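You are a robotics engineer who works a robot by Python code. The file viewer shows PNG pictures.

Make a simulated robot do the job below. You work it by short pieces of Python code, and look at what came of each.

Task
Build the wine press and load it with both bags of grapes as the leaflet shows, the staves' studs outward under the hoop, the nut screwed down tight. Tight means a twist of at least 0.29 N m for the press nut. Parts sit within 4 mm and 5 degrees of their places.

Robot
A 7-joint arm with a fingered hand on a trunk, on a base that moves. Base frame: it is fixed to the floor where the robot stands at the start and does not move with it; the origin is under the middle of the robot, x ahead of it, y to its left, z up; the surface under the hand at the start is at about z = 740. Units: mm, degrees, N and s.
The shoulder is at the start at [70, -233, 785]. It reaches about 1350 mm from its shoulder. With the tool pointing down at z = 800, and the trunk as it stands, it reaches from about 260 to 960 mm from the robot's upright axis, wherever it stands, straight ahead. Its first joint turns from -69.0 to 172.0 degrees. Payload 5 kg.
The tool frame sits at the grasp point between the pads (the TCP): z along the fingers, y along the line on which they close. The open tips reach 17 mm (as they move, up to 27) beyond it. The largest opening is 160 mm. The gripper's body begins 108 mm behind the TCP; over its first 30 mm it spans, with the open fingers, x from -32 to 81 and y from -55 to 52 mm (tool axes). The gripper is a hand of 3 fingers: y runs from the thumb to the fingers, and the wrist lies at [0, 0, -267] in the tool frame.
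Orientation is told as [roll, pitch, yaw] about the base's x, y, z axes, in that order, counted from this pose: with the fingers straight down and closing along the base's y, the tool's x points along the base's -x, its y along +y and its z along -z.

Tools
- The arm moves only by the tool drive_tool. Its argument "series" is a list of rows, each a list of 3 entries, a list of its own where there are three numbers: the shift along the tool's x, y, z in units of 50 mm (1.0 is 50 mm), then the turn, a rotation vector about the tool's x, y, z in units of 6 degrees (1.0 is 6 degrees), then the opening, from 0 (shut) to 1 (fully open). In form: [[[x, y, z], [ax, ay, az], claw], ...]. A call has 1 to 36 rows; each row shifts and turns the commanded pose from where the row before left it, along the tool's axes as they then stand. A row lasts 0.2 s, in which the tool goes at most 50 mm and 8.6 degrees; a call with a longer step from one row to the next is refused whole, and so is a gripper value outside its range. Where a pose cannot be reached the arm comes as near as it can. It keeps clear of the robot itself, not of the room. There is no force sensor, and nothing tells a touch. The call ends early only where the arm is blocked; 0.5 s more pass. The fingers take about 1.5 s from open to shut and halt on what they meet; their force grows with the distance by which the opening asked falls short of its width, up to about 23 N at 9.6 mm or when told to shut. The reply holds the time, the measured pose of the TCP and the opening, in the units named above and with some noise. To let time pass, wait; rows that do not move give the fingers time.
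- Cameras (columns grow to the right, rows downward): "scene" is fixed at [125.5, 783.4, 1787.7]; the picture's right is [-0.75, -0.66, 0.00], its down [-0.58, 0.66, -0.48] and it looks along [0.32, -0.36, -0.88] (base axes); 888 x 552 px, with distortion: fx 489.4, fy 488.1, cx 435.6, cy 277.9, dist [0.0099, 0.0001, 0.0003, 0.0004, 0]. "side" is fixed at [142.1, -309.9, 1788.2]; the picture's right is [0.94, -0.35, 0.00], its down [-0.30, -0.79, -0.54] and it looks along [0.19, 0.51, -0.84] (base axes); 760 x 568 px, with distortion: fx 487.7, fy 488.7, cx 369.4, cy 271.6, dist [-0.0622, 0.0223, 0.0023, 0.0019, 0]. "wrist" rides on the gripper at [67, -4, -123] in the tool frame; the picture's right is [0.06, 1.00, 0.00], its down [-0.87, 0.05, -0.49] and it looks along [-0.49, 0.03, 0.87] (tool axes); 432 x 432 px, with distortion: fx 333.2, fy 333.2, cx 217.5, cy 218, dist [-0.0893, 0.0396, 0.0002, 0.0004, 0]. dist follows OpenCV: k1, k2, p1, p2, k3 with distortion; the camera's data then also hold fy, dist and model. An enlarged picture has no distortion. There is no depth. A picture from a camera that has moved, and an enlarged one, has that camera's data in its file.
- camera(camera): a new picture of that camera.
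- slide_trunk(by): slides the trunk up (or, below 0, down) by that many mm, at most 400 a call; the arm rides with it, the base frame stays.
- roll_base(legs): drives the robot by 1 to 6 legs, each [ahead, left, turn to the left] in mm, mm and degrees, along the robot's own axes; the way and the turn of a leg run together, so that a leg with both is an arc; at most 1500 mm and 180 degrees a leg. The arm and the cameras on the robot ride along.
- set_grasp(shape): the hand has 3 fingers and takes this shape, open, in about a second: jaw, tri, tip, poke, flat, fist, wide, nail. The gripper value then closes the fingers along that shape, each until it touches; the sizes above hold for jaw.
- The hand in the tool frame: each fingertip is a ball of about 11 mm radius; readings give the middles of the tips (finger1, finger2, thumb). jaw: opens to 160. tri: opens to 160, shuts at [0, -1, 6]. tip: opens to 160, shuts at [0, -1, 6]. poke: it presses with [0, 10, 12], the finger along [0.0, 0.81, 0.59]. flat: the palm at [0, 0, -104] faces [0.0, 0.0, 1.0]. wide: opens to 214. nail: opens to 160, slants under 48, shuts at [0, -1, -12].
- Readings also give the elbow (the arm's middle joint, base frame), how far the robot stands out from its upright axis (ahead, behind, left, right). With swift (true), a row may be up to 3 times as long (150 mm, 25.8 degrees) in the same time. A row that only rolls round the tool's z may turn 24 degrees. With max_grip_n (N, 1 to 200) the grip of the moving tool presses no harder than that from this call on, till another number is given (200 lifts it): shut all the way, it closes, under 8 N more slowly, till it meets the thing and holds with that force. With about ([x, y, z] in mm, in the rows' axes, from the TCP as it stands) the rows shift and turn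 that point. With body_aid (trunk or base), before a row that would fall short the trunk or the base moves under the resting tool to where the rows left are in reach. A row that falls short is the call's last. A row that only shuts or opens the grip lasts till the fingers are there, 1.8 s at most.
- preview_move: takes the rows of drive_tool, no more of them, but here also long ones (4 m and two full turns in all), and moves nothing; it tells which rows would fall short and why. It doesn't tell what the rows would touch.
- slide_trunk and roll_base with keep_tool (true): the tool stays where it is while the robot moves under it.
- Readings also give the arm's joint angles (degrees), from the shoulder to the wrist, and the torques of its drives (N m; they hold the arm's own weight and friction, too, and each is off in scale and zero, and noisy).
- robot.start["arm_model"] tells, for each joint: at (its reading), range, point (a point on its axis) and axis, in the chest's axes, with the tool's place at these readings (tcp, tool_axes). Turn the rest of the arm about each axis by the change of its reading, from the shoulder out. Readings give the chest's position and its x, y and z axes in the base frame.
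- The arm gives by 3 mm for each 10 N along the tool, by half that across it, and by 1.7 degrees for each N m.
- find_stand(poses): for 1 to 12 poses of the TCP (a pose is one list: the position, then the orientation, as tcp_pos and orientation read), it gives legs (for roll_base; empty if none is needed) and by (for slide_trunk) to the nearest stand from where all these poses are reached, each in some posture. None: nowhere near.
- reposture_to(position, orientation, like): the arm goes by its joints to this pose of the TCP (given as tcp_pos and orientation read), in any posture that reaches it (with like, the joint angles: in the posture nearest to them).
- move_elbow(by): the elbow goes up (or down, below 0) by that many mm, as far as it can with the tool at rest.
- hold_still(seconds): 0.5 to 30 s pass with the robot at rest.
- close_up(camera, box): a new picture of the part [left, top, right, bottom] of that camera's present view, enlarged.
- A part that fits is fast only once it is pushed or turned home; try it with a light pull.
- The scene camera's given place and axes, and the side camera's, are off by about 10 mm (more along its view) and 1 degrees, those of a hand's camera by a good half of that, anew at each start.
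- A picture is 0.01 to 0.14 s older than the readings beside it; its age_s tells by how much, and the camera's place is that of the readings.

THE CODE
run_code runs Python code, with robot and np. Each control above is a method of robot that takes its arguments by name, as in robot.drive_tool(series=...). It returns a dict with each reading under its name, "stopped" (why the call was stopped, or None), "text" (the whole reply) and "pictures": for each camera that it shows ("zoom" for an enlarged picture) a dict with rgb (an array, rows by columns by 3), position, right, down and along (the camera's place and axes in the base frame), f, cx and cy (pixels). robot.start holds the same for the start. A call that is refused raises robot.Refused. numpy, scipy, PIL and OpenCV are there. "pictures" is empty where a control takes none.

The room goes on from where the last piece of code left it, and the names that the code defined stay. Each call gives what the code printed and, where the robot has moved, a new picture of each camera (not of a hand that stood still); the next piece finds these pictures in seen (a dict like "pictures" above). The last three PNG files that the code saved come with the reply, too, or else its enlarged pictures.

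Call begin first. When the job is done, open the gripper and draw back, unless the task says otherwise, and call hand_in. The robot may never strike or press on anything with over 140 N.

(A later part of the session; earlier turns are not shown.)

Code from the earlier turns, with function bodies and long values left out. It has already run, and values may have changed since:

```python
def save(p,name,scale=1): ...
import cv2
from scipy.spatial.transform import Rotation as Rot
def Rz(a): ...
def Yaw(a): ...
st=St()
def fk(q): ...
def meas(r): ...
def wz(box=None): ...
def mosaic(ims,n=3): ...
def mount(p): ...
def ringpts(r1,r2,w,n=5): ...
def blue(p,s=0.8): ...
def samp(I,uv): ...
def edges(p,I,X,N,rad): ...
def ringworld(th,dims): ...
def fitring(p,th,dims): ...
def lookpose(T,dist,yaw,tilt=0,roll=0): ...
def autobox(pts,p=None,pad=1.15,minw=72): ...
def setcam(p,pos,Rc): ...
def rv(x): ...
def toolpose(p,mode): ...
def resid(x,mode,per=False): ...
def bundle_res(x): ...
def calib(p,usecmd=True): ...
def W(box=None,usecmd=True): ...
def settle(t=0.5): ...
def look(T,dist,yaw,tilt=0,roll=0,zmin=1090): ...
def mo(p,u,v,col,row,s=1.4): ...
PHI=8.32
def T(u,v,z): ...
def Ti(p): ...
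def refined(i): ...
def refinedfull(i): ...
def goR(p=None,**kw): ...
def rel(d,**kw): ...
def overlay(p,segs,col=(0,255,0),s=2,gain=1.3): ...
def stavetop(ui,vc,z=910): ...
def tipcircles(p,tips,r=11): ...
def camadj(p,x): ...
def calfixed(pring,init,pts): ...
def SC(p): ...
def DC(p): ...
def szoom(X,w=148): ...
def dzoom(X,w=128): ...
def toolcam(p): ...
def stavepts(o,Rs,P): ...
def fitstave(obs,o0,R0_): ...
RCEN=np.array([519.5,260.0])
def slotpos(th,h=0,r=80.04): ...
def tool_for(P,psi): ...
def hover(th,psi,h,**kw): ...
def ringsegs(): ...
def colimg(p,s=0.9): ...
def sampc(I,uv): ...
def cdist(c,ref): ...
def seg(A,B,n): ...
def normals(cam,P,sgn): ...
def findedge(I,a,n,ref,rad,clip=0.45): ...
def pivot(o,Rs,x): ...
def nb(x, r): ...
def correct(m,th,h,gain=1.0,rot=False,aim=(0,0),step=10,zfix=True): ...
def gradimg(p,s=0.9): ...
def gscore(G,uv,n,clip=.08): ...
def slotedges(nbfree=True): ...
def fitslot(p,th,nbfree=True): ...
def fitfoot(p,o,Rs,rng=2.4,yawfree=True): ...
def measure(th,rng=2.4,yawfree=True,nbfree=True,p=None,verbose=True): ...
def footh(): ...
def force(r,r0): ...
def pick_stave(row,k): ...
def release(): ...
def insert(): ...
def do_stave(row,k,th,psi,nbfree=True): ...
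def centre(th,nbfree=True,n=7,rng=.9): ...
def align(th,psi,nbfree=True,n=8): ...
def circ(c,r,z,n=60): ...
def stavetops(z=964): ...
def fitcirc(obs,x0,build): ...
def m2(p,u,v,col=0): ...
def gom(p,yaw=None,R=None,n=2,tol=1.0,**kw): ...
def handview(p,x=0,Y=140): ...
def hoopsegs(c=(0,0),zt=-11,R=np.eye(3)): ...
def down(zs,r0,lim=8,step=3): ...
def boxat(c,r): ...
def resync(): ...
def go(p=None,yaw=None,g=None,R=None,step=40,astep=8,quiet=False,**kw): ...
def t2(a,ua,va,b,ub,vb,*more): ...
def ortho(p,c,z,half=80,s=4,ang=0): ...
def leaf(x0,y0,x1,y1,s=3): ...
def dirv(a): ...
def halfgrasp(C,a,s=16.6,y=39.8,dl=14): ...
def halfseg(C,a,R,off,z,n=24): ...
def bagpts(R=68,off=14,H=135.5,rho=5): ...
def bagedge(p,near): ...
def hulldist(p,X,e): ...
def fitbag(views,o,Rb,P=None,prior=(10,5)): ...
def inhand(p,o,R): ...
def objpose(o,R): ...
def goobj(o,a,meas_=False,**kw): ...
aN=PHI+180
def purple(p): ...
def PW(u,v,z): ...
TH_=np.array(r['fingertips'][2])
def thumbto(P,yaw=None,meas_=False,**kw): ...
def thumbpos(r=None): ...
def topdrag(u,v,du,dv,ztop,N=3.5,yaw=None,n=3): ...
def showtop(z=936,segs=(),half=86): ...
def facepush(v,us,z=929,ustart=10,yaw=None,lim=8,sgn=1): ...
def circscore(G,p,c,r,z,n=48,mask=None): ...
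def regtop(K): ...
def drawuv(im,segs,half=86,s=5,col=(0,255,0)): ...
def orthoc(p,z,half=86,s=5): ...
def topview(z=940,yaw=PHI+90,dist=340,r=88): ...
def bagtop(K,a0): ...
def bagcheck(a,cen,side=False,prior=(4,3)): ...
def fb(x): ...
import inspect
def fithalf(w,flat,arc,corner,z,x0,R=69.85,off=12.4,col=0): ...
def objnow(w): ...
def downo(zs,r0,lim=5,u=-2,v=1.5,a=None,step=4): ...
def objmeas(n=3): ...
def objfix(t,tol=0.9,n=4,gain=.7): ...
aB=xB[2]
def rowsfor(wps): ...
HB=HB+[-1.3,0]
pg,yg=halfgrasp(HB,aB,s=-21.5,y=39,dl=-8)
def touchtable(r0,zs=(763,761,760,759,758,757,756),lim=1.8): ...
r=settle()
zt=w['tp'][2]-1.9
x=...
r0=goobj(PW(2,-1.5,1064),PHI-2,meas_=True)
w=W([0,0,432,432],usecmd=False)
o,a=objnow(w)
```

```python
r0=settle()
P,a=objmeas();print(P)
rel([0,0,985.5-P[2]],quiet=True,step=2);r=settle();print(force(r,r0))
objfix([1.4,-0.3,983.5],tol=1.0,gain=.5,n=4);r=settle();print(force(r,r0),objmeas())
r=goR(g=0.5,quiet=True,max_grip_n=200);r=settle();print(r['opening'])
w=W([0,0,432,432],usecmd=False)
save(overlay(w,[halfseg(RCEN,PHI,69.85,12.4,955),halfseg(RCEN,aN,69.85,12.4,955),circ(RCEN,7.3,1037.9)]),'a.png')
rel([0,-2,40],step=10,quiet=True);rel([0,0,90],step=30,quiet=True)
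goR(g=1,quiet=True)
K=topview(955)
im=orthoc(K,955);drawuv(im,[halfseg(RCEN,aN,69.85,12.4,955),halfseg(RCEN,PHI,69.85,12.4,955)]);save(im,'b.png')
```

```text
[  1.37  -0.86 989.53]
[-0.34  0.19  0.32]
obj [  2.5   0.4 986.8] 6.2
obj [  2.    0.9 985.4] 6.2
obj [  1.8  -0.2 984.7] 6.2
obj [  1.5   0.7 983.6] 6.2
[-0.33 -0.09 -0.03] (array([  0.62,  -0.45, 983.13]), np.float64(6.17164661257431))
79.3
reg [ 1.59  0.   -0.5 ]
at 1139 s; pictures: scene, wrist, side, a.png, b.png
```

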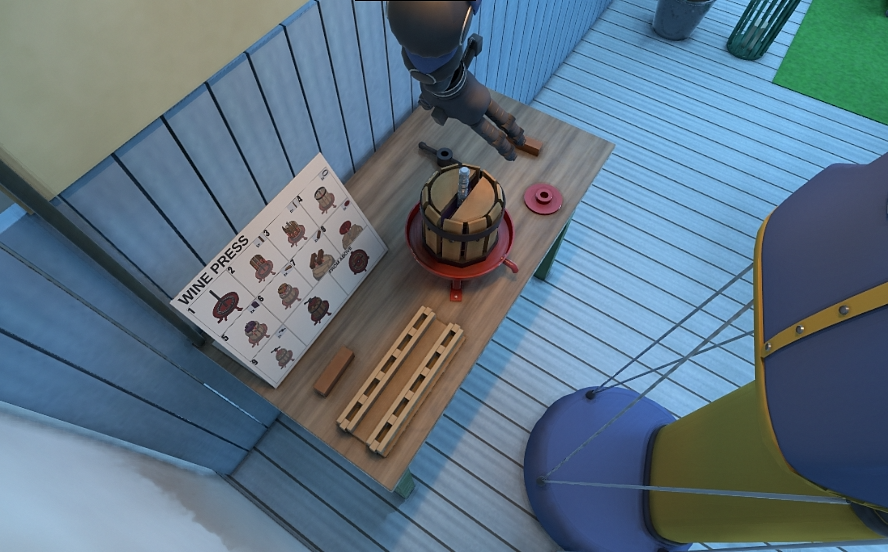

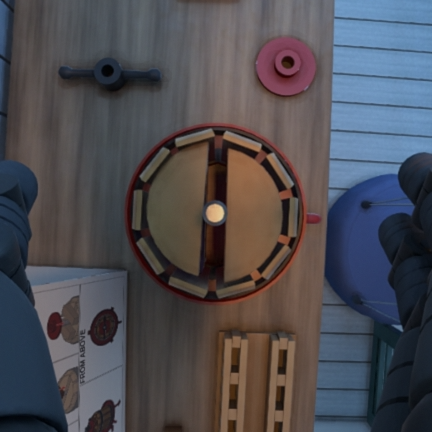

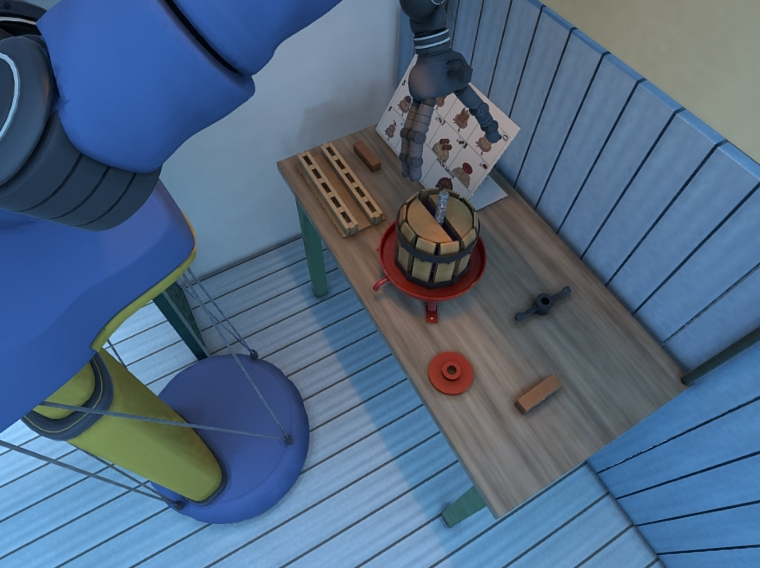

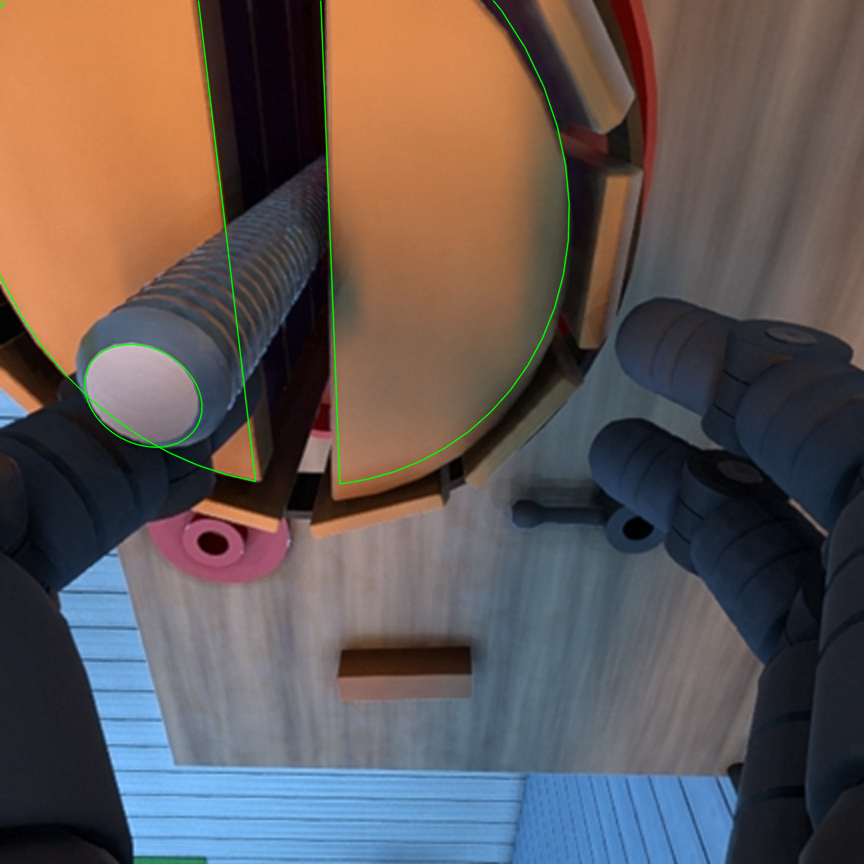

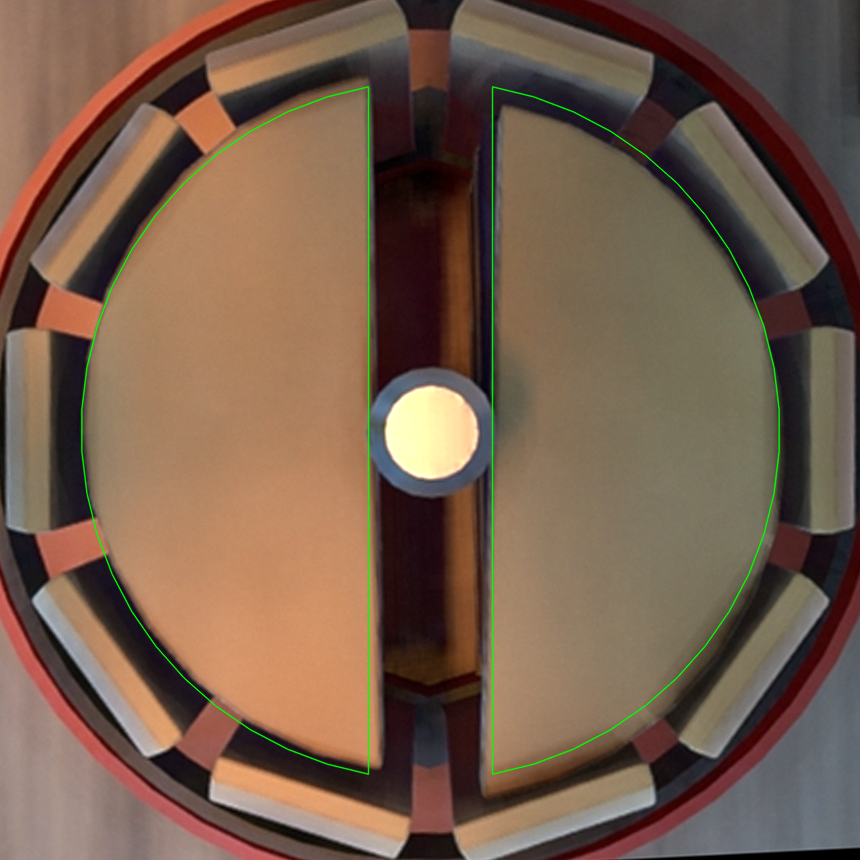

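```python
go([st.p[0],st.p[1],1120],PHI+60,quiet=True)
topdrag(38,-2,0,5.0,955,N=3.5,yaw=PHI-30,n=4)
K=topview(955)
im=orthoc(K,955);drawuv(im,[halfseg(RCEN,aN,69.85,12.4,955),halfseg(RCEN,PHI,69.85,12.4,955)]);save(im,'b.png')
```

```text
at [592.3, 350.4, 1077.4] [0.0, 0.1, -21.9] open 158.9 q [ 104   40 -119  108  -68    4  113]
at [591.2, 350.0, 982.5] [0.0, 0.0, -21.9] open 158.9 q [  97   38 -121  104  -63   -2  111]
pressed 966.0 [ 37.04  -1.77 969.8 ] [-0.37  0.17  3.76]
[ 37.49  -2.15 969.66] [-0.55  0.1   3.17]
[ 36.68  -1.51 968.85] [-0.81 -0.9   3.28]
[ 37.61   2.46 968.89] [-2.45 -0.72  4.29]
[ 37.53   2.57 969.17] [-2.59 -0.68  4.1 ]
reg [1.59 0.5  0.75]
at 1166 s; pictures: scene, wrist, side, b.png
```

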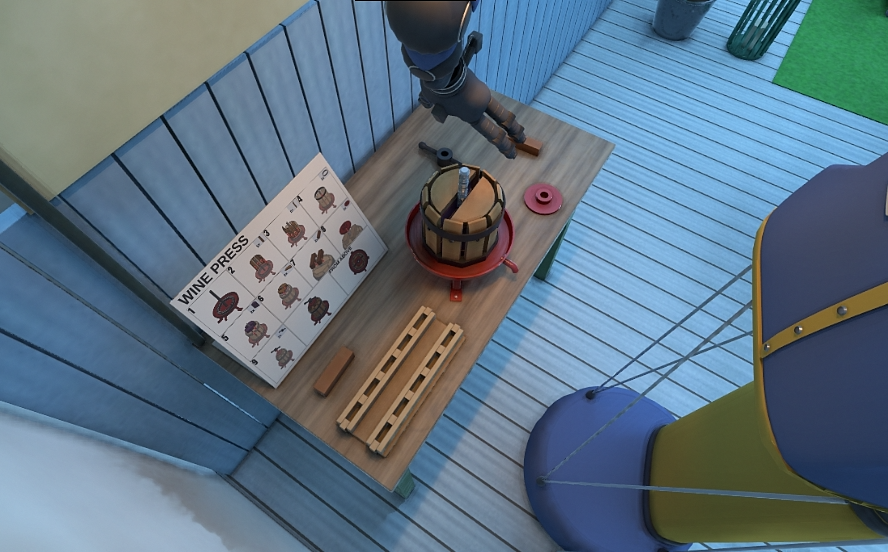

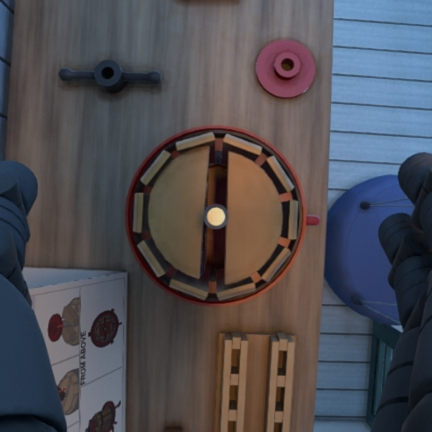

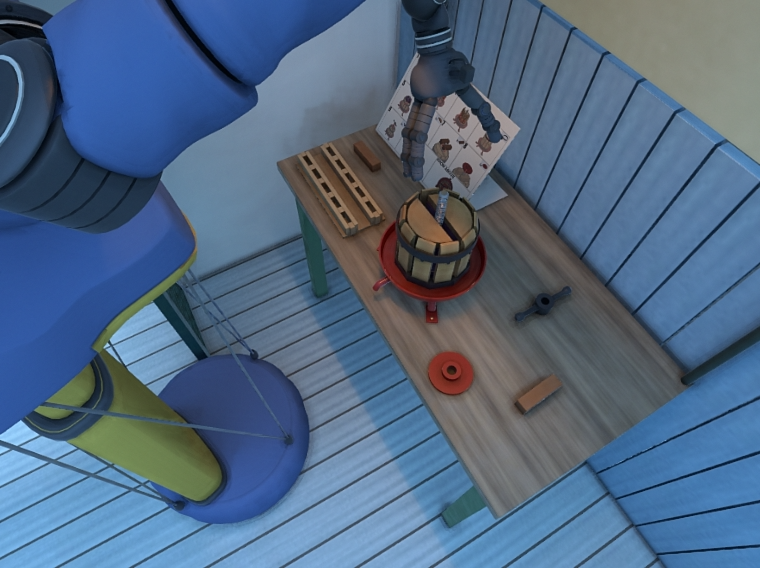

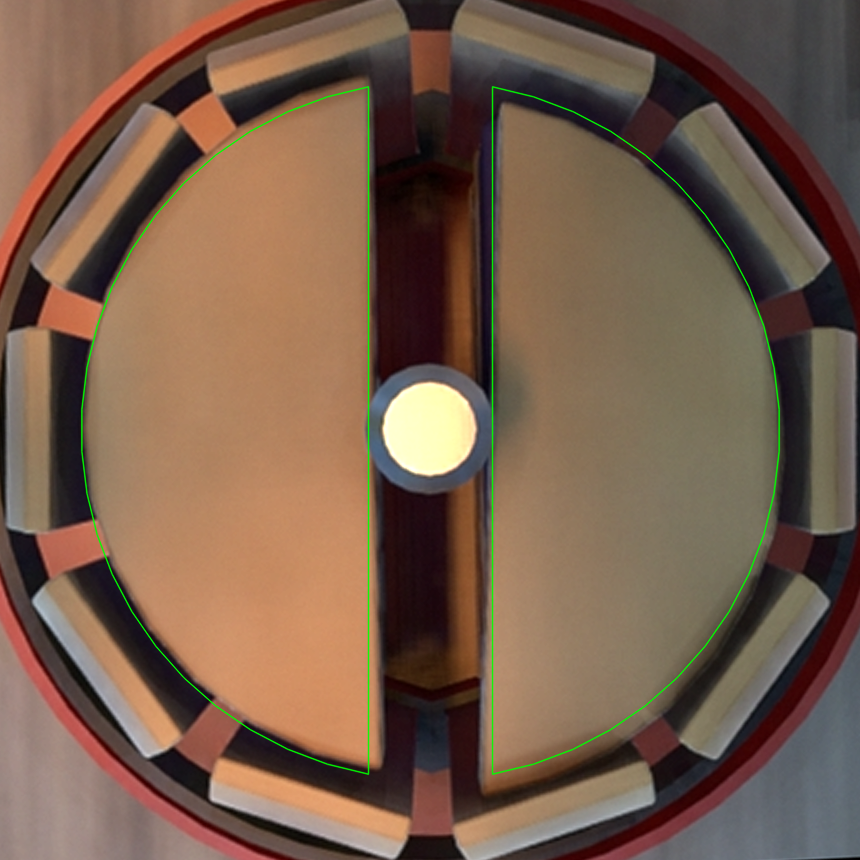

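```python
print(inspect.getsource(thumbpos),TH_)
go([st.p[0],st.p[1],1120],PHI+60,quiet=True)
u,v=38,-4
thumbto(PW(u,v,1075),yaw=PHI-30,meas_=True,n=0)
thumbto(PW(u,v,980),meas_=True,step=20);z=973
r0=thumbto(PW(u,v,z),step=3)
for i in range(14):
    z-=1.0;r=thumbto(PW(u,v,z));F=force(r,r0);print(z,thumbpos(),Ti(F))
    if F[2]>8: break
s0=szoom(PW(0,0,960),100)
for k in range(1,6):
    r=thumbto(PW(u,v+1.2*k,z),step=1.2);print(thumbpos(),Ti(force(r,r0)))
s1=szoom(PW(0,0,960),100)
segs=[halfseg(RCEN,aN,69.85,12.4,955),halfseg(RCEN,PHI,69.85,12.4,955)]
save(mosaic([overlay(s0,segs,s=1),overlay(s1,segs,s=1)],2),'a.png')
```

```text
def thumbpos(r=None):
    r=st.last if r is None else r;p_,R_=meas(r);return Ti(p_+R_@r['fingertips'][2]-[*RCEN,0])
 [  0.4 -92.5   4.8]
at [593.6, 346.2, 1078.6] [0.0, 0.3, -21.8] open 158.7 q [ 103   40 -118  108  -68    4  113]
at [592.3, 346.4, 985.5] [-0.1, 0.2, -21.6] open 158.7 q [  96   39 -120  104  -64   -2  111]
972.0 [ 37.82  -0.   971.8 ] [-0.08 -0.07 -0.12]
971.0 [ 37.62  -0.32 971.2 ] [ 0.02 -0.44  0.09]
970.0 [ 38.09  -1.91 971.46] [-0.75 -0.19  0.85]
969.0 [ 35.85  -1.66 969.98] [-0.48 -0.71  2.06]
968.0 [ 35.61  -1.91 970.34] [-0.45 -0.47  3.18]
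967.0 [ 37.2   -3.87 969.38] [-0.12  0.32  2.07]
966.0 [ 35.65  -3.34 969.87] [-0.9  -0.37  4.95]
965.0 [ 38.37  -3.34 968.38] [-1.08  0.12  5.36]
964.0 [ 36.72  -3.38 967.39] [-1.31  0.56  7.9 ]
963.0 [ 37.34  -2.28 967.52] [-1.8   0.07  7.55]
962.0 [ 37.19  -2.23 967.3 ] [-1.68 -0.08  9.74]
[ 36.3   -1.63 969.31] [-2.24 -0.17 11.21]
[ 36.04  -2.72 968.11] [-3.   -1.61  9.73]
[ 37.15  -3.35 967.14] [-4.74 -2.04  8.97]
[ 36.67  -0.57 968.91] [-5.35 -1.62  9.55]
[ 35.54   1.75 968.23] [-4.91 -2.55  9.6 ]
at 1191 s; pictures: scene, wrist, side, a.png
```

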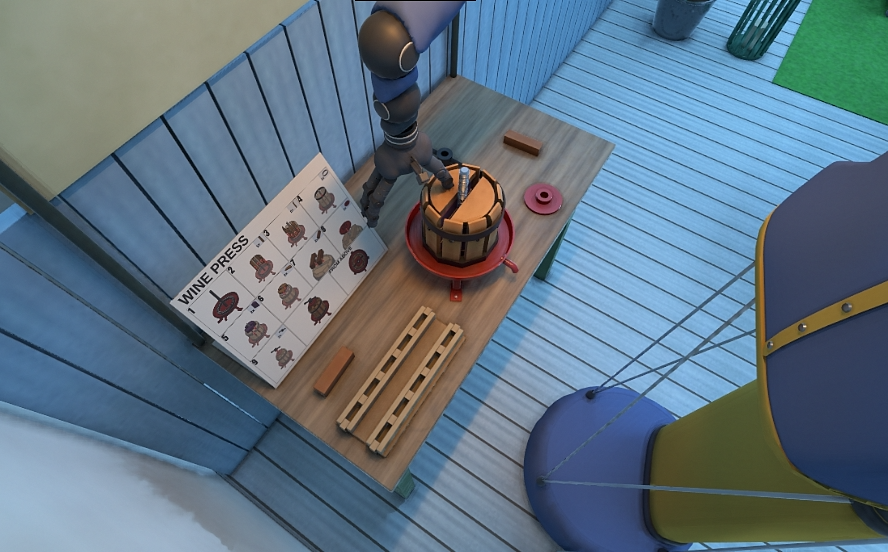

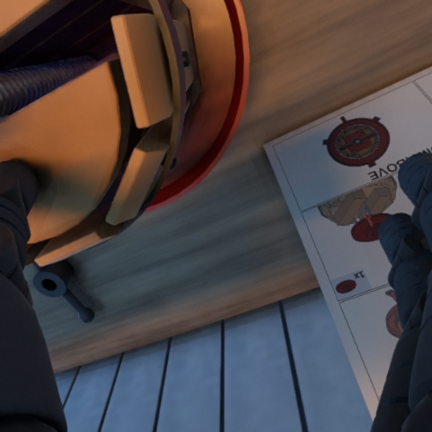

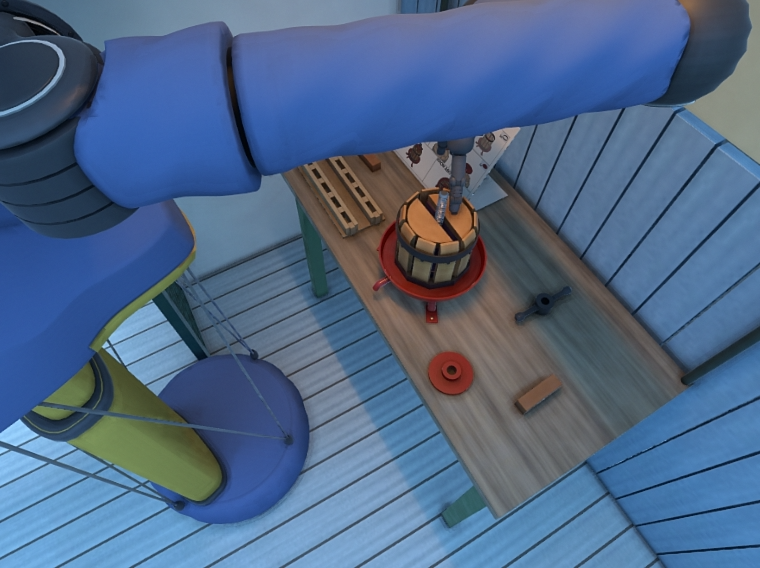

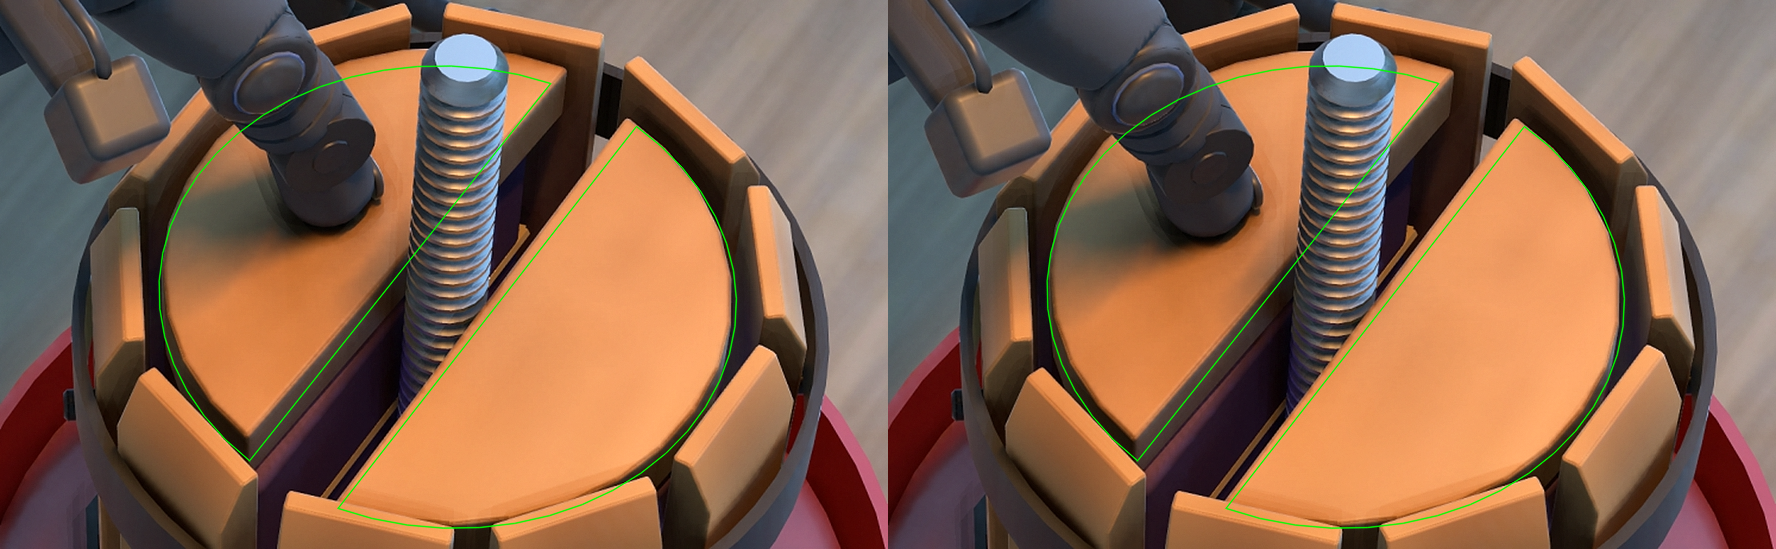

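```python
def forceat(r,r0,P):
    q=np.array(r['joint angles']);pp,RR,Pj,A=fk(q);Cx=np.array(r['chest axes']);p_,R_=meas(r)
    d=Cx@(np.array(P)-p_) if True else 0
    Jv=np.cross(A,pp+RR@(R_.T@(np.array(P)-p_))-Pj)/1000
    dt=np.array(r['joint torques'])-np.array(r0['joint torques'])
    F=-np.linalg.lstsq(Jv,dt,rcond=None)[0];return Cx.T@F
r=st.last;p_,R_=meas(r);tp=p_+R_@r['fingertips'][2]-[0,0,12]
print(Ti(forceat(r,r0,tp)),Ti(Rz(-50.4)@forceat(r,r0,tp)),Ti(force(r,r0)))
thumbto(PW(u,v+6,975),step=4);thumbto(PW(u,v+6,1000),step=10)
z1=szoom(PW(38,0,985),50);z2=dzoom(PW(38,0,985),50);save(z1,'a.png');save(z2,'b.png')
```

```text
[ 0.04 -4.53  9.62] [-3.46 -2.92  9.62] [-4.91 -2.55  9.6 ]
at 1194 s; pictures: scene, wrist, side, a.png, b.png
```

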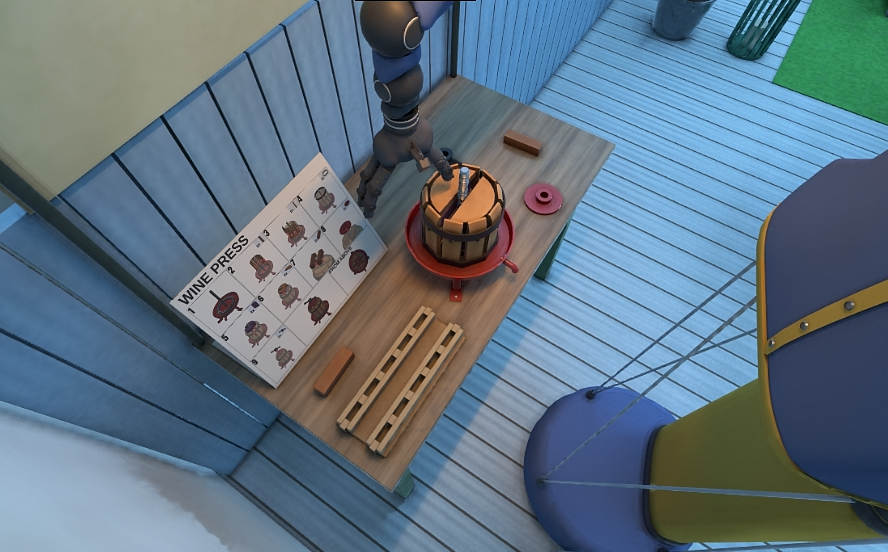

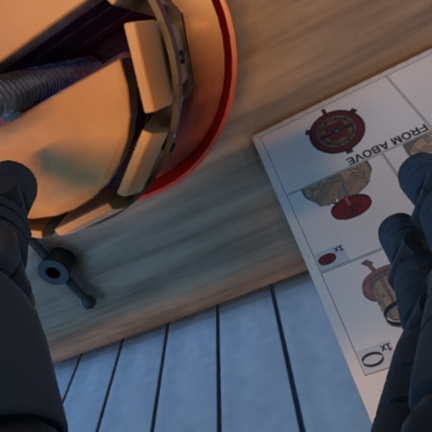

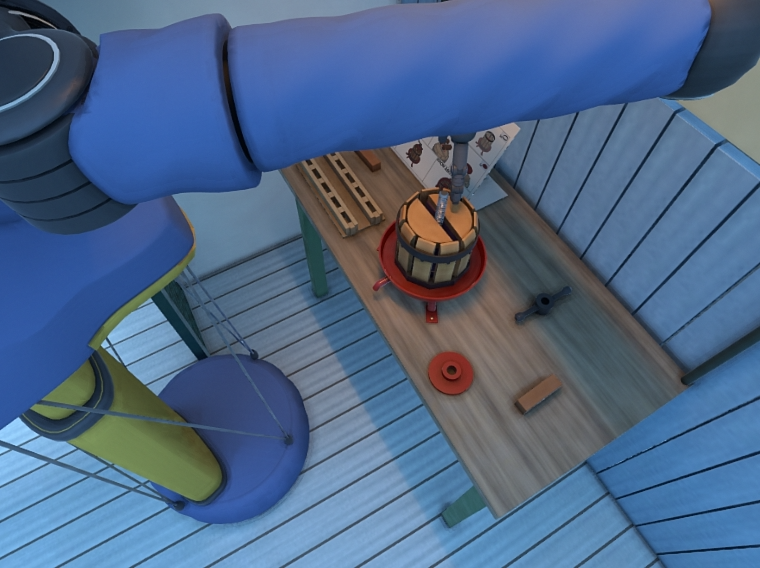

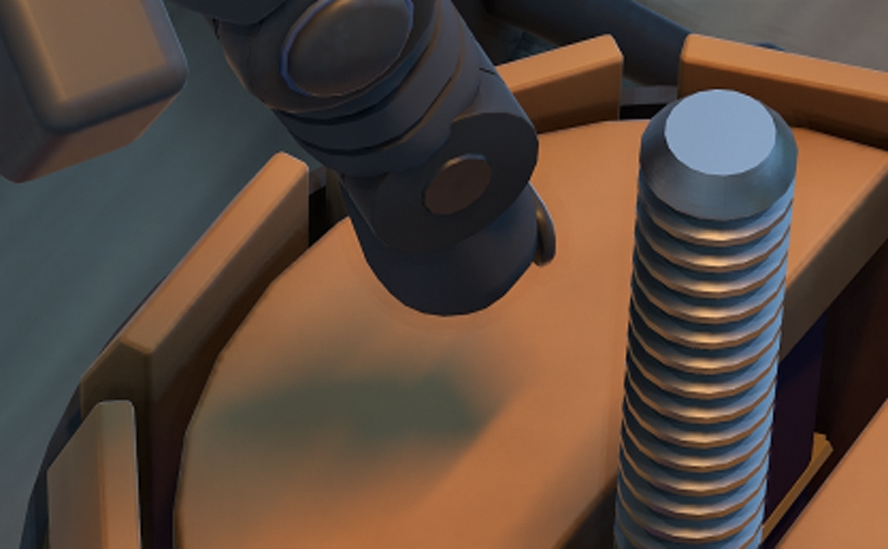

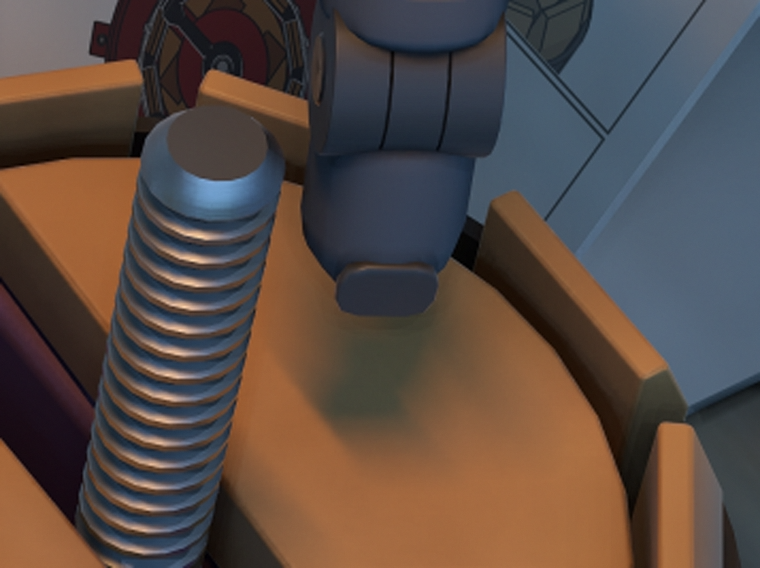

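```python
def force(r,r0):
    q=np.array(r['joint angles']);pp,RR,P,A=fk(q);Jv=np.cross(A,pp-P)/1000
    dt=np.array(r['joint torques'])-np.array(r0['joint torques'])
    return np.array(r['chest axes']).T@-np.linalg.lstsq(Jv,dt,rcond=None)[0]
def tiltR(yaw,t):
    R=Yaw(yaw)@Rot.from_euler('x',t,degrees=True).as_matrix();return R
print(tiltR(PHI-30,20)[:,1])
def thumbR(P,R,yaw,meas_=False,**kw):
    p=np.array(P)-R@TH_
    if meas_: return gom(p,yaw,R=R,**kw)
    go(p-st.off,yaw,R=R,quiet=True,**kw);return settle()
Rt=tiltR(PHI-30,20);assert Rt[2,1]<0
u,v=38,-4
thumbR(PW(u,v,1000),Rt,PHI-30,meas_=True)
thumbR(PW(u,v,980),Rt,PHI-30,meas_=True,step=10);z=973
r0=thumbR(PW(u,v,z),Rt,PHI-30,step=3)
def Fth(r):
    p_,R_=meas(r);return Ti(forceat(r,r0,p_+R_@r['fingertips'][2]-[0,0,12]))
for i in range(14):
    z-=1.0;r=thumbR(PW(u,v,z),Rt,PHI-30);F=Fth(r);print(z,thumbpos(),F)
    if F[2]>5.5: break
s0=szoom(PW(0,0,960),100)
for k in range(1,6):
    r=thumbR(PW(u,v+1.2*k,z),Rt,PHI-30,step=1.2);print(thumbpos(),Fth(r))
s1=szoom(PW(0,0,960),100)
segs=[halfseg(RCEN,aN,69.85,12.4,957),halfseg(RCEN,PHI,69.85,12.4,957)]
save(mosaic([overlay(s0,segs,s=1),overlay(s1,segs,s=1)],2),'a.png')
```

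```text
[ 0.35  0.87 -0.34]
at [590.7, 343.1, 973.1] [-20.1, -0.1, -21.8] open 159.2 q [  96   25 -125   91  -76   11  110]
at [589.9, 343.6, 953.2] [-20.1, -0.1, -21.8] open 159.2 q [  94   25 -126   90  -75   11  110]
972.0 [ 38.45  -4.45 971.3 ] [-0.17 -0.35 -0.02]
971.0 [ 40.26  -5.6  971.5 ] [-0.45  0.11  0.59]
970.0 [ 38.84  -3.25 971.55] [-0.29 -0.5   1.22]
969.0 [ 38.86  -3.54 971.25] [0.06 0.09 1.4 ]
968.0 [ 38.92  -5.12 968.66] [-0.33 -0.23  1.77]
967.0 [ 38.78  -5.46 969.37] [-0.92 -0.07  1.91]
966.0 [ 38.29  -5.88 968.85] [-0.48 -0.13  3.84]
965.0 [ 39.03  -6.28 969.13] [ 0.14 -0.18  5.59]
[ 38.34  -4.04 968.14] [-0.58 -1.1   5.2 ]
[ 39.17  -2.51 968.28] [-0.72 -1.69  5.55]
[ 38.25  -0.93 969.29] [-0.3  -2.1   5.55]
[ 38.24   0.34 968.79] [-0.75 -2.4   5.99]
[ 38.23   0.24 968.79] [-0.83 -2.81  6.12]
at 1217 s; pictures: scene, wrist, side, a.png
```

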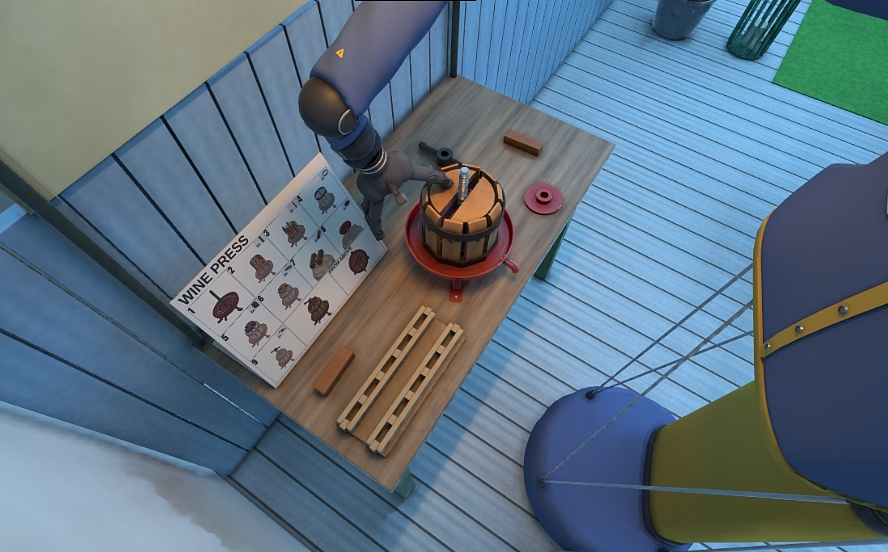

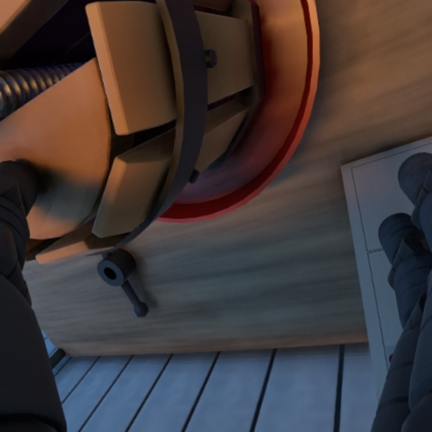

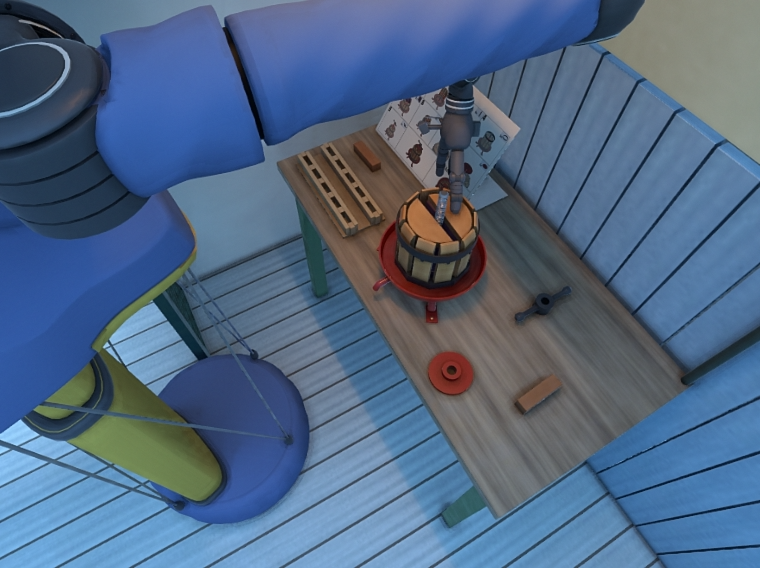

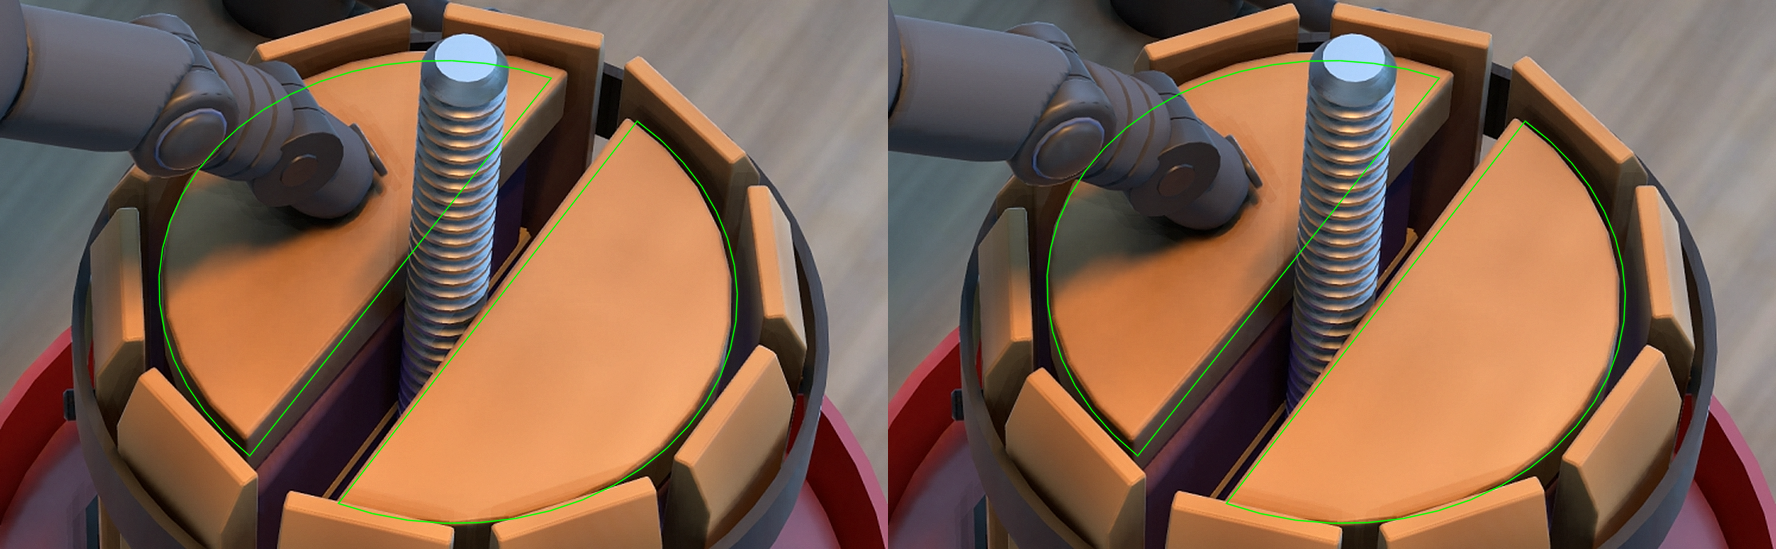

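```python
def corner_track(s):
    return cv2.cvtColor(s['rgb'],cv2.COLOR_RGB2GRAY).astype(np.float32)
def shift_of(a,b,box,m=25):
    x0,y0,x1,y1=box;t=corner_track(a)[y0:y1,x0:x1];im=corner_track(b)[y0-m:y1+m,x0-m:x1+m]
    c=cv2.matchTemplate(im,t,cv2.TM_CCOEFF_NORMED);j,i=np.unravel_index(c.argmax(),c.shape);return i-m,j-m,round(float(c.max()),2)
ims=[]
for k in range(1,7):
    r=thumbR(PW(u,v+6+2*k,z),Rt,PHI-30,step=1.0);s2=szoom(PW(0,0,960),100);sh=shift_of(s0,s2,(228,400,275,447));print(thumbpos(),Fth(r),sh)
    if np.hypot(sh[0],sh[1])>11: break
save(mosaic([overlay(s0,segs,s=1),overlay(s2,segs,s=1)],2),'a.png')
```

```text
[ 38.54   2.81 968.49] [-0.68 -2.09  7.47] (np.int64(0), np.int64(1), 0.98)
[ 39.18   5.56 967.74] [-0.88 -2.33  6.29] (np.int64(0), np.int64(1), 0.98)
[ 39.82   7.04 969.29] [-0.73 -2.21  5.58] (np.int64(0), np.int64(1), 0.97)
[ 39.51  10.67 969.37] [-0.74 -2.45  5.44] (np.int64(-1), np.int64(1), 0.97)
[ 39.31  12.24 969.38] [ 0.03 -2.2   5.26] (np.int64(0), np.int64(1), 0.97)
[ 38.73  13.49 967.02] [-0.04 -2.35  5.72] (np.int64(0), np.int64(1), 0.97)
at 1224 s; pictures: scene, wrist, side, a.png
```

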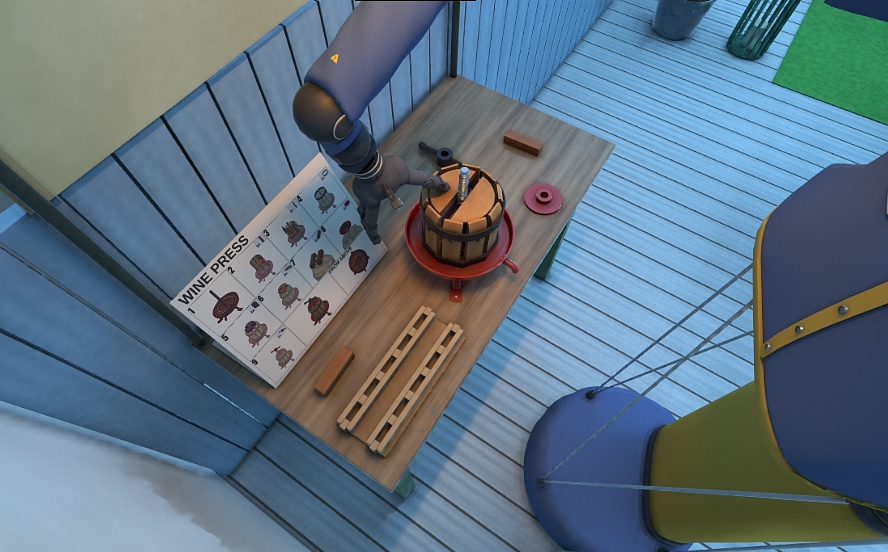

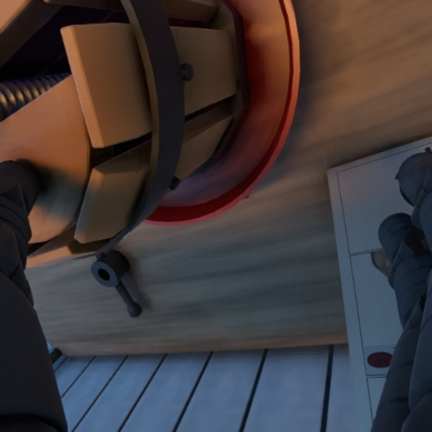

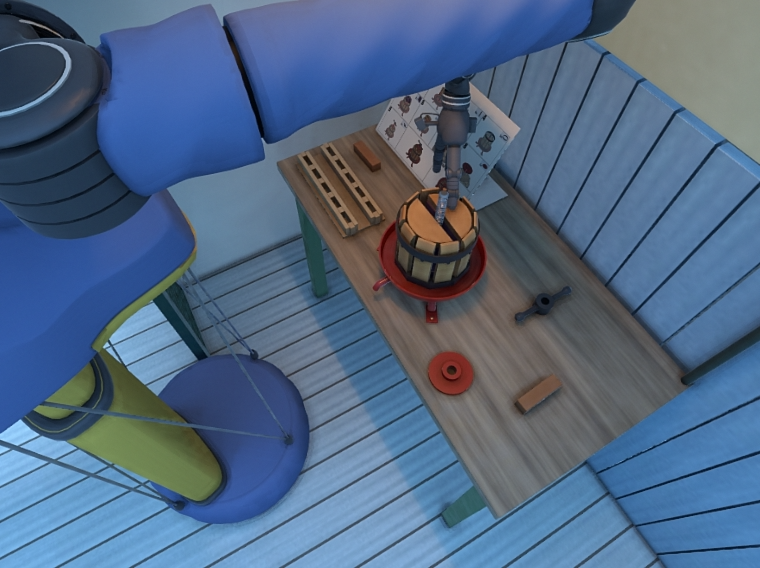

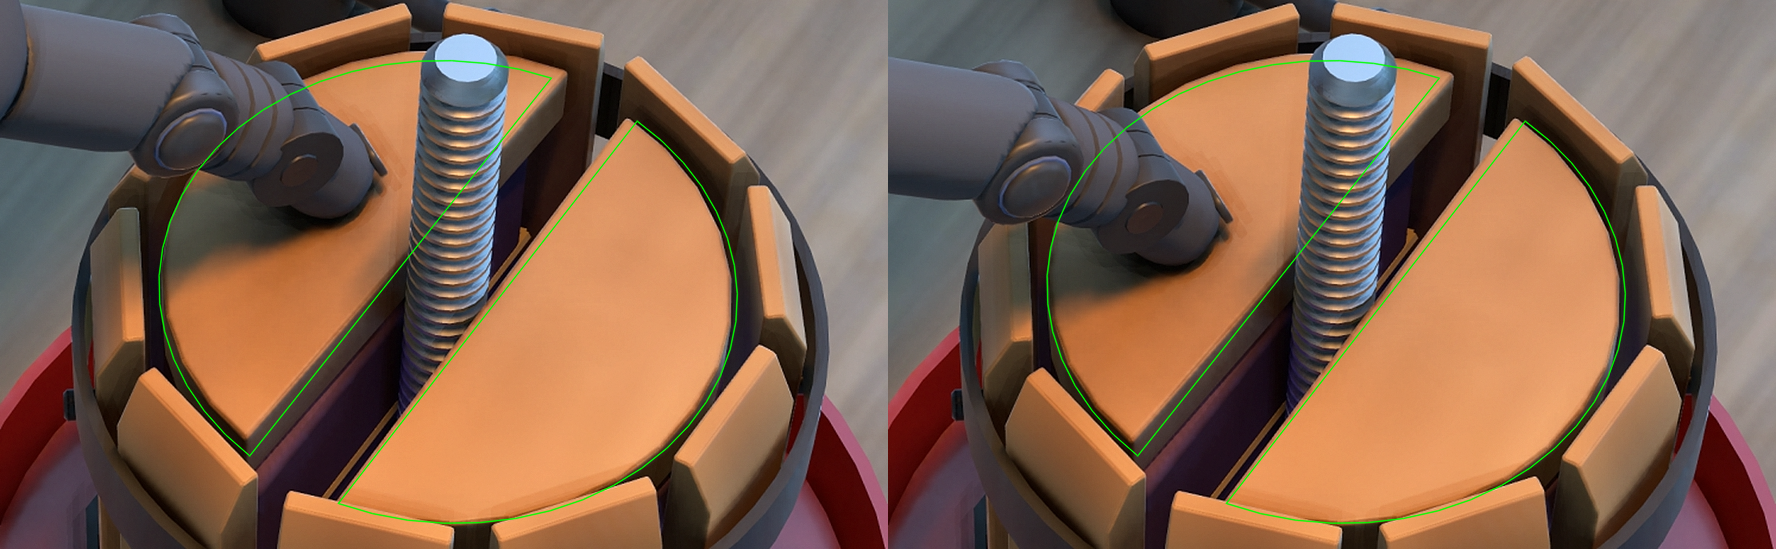

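```python
thumbR(PW(u,v+18,985),Rt,PHI-30,step=5);thumbR(PW(u,v+18,1110),Rt,PHI-30,step=30)
def pol(r,th,z): return PW(r*np.cos(np.radians(th)),r*np.sin(np.radians(th)),z)
yw=PHI+108
go([560,230,1110],30,quiet=True)
thumbto(pol(106,-72,1085),yaw=yw,meas_=True,n=0)
thumbto(pol(104,-72,985),meas_=True,step=25)
thumbto(pol(102,-72,960),meas_=True,step=8)
r0=thumbto(pol(99,-72,960),step=3)
s0=szoom(PW(0,0,960),100);d0=dzoom(PW(15,-60,955),70)
nrm=np.array([np.cos(np.radians(-72)),np.sin(np.radians(-72)),0])
for rr in [97,96,95,94,93,92]:
    r=thumbto(pol(rr,-72,960),step=1);s2=szoom(PW(0,0,960),100);F=Fth(r);print(rr,round(thumbpos()@nrm,1),F,shift_of(s0,s2,(228,400,275,447)))
    if F@nrm>3: break
d1=dzoom(PW(15,-60,955),70)
save(mosaic([overlay(s0,segs,s=1),overlay(s2,segs,s=1)],2),'a.png');save(mosaic([d0,d1],2),'b.png')
```

```text
at [484.2, 123.0, 1091.7] [-0.1, 0.1, 116.1] open 158.9 q [ 112   65 -127  131  -72   -5  -29]
at [482.8, 126.6, 989.0] [-0.1, 0.1, 116.1] open 158.9 q [  99   64 -125  126  -66  -12  -32]
at [481.6, 127.1, 965.4] [0.0, 0.1, 116.2] open 158.9 q [  97   64 -124  126  -66  -13  -33]
97 95.4 [-0.23  0.08  0.37] (np.int64(0), np.int64(0), 1.0)
96 93.9 [-0.54 -0.64  1.25] (np.int64(0), np.int64(0), 1.0)
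95 94.9 [-0.12  0.08  0.15] (np.int64(0), np.int64(0), 1.0)
94 92.4 [ 0.81  0.56 -0.6 ] (np.int64(0), np.int64(0), 1.0)
93 92.5 [0.71 0.44 0.19] (np.int64(-1), np.int64(1), 0.99)
92 90.6 [ 0.1  -0.31  0.88] (np.int64(-2), np.int64(2), 0.99)
at 1247 s; pictures: scene, wrist, side, a.png, b.png
```

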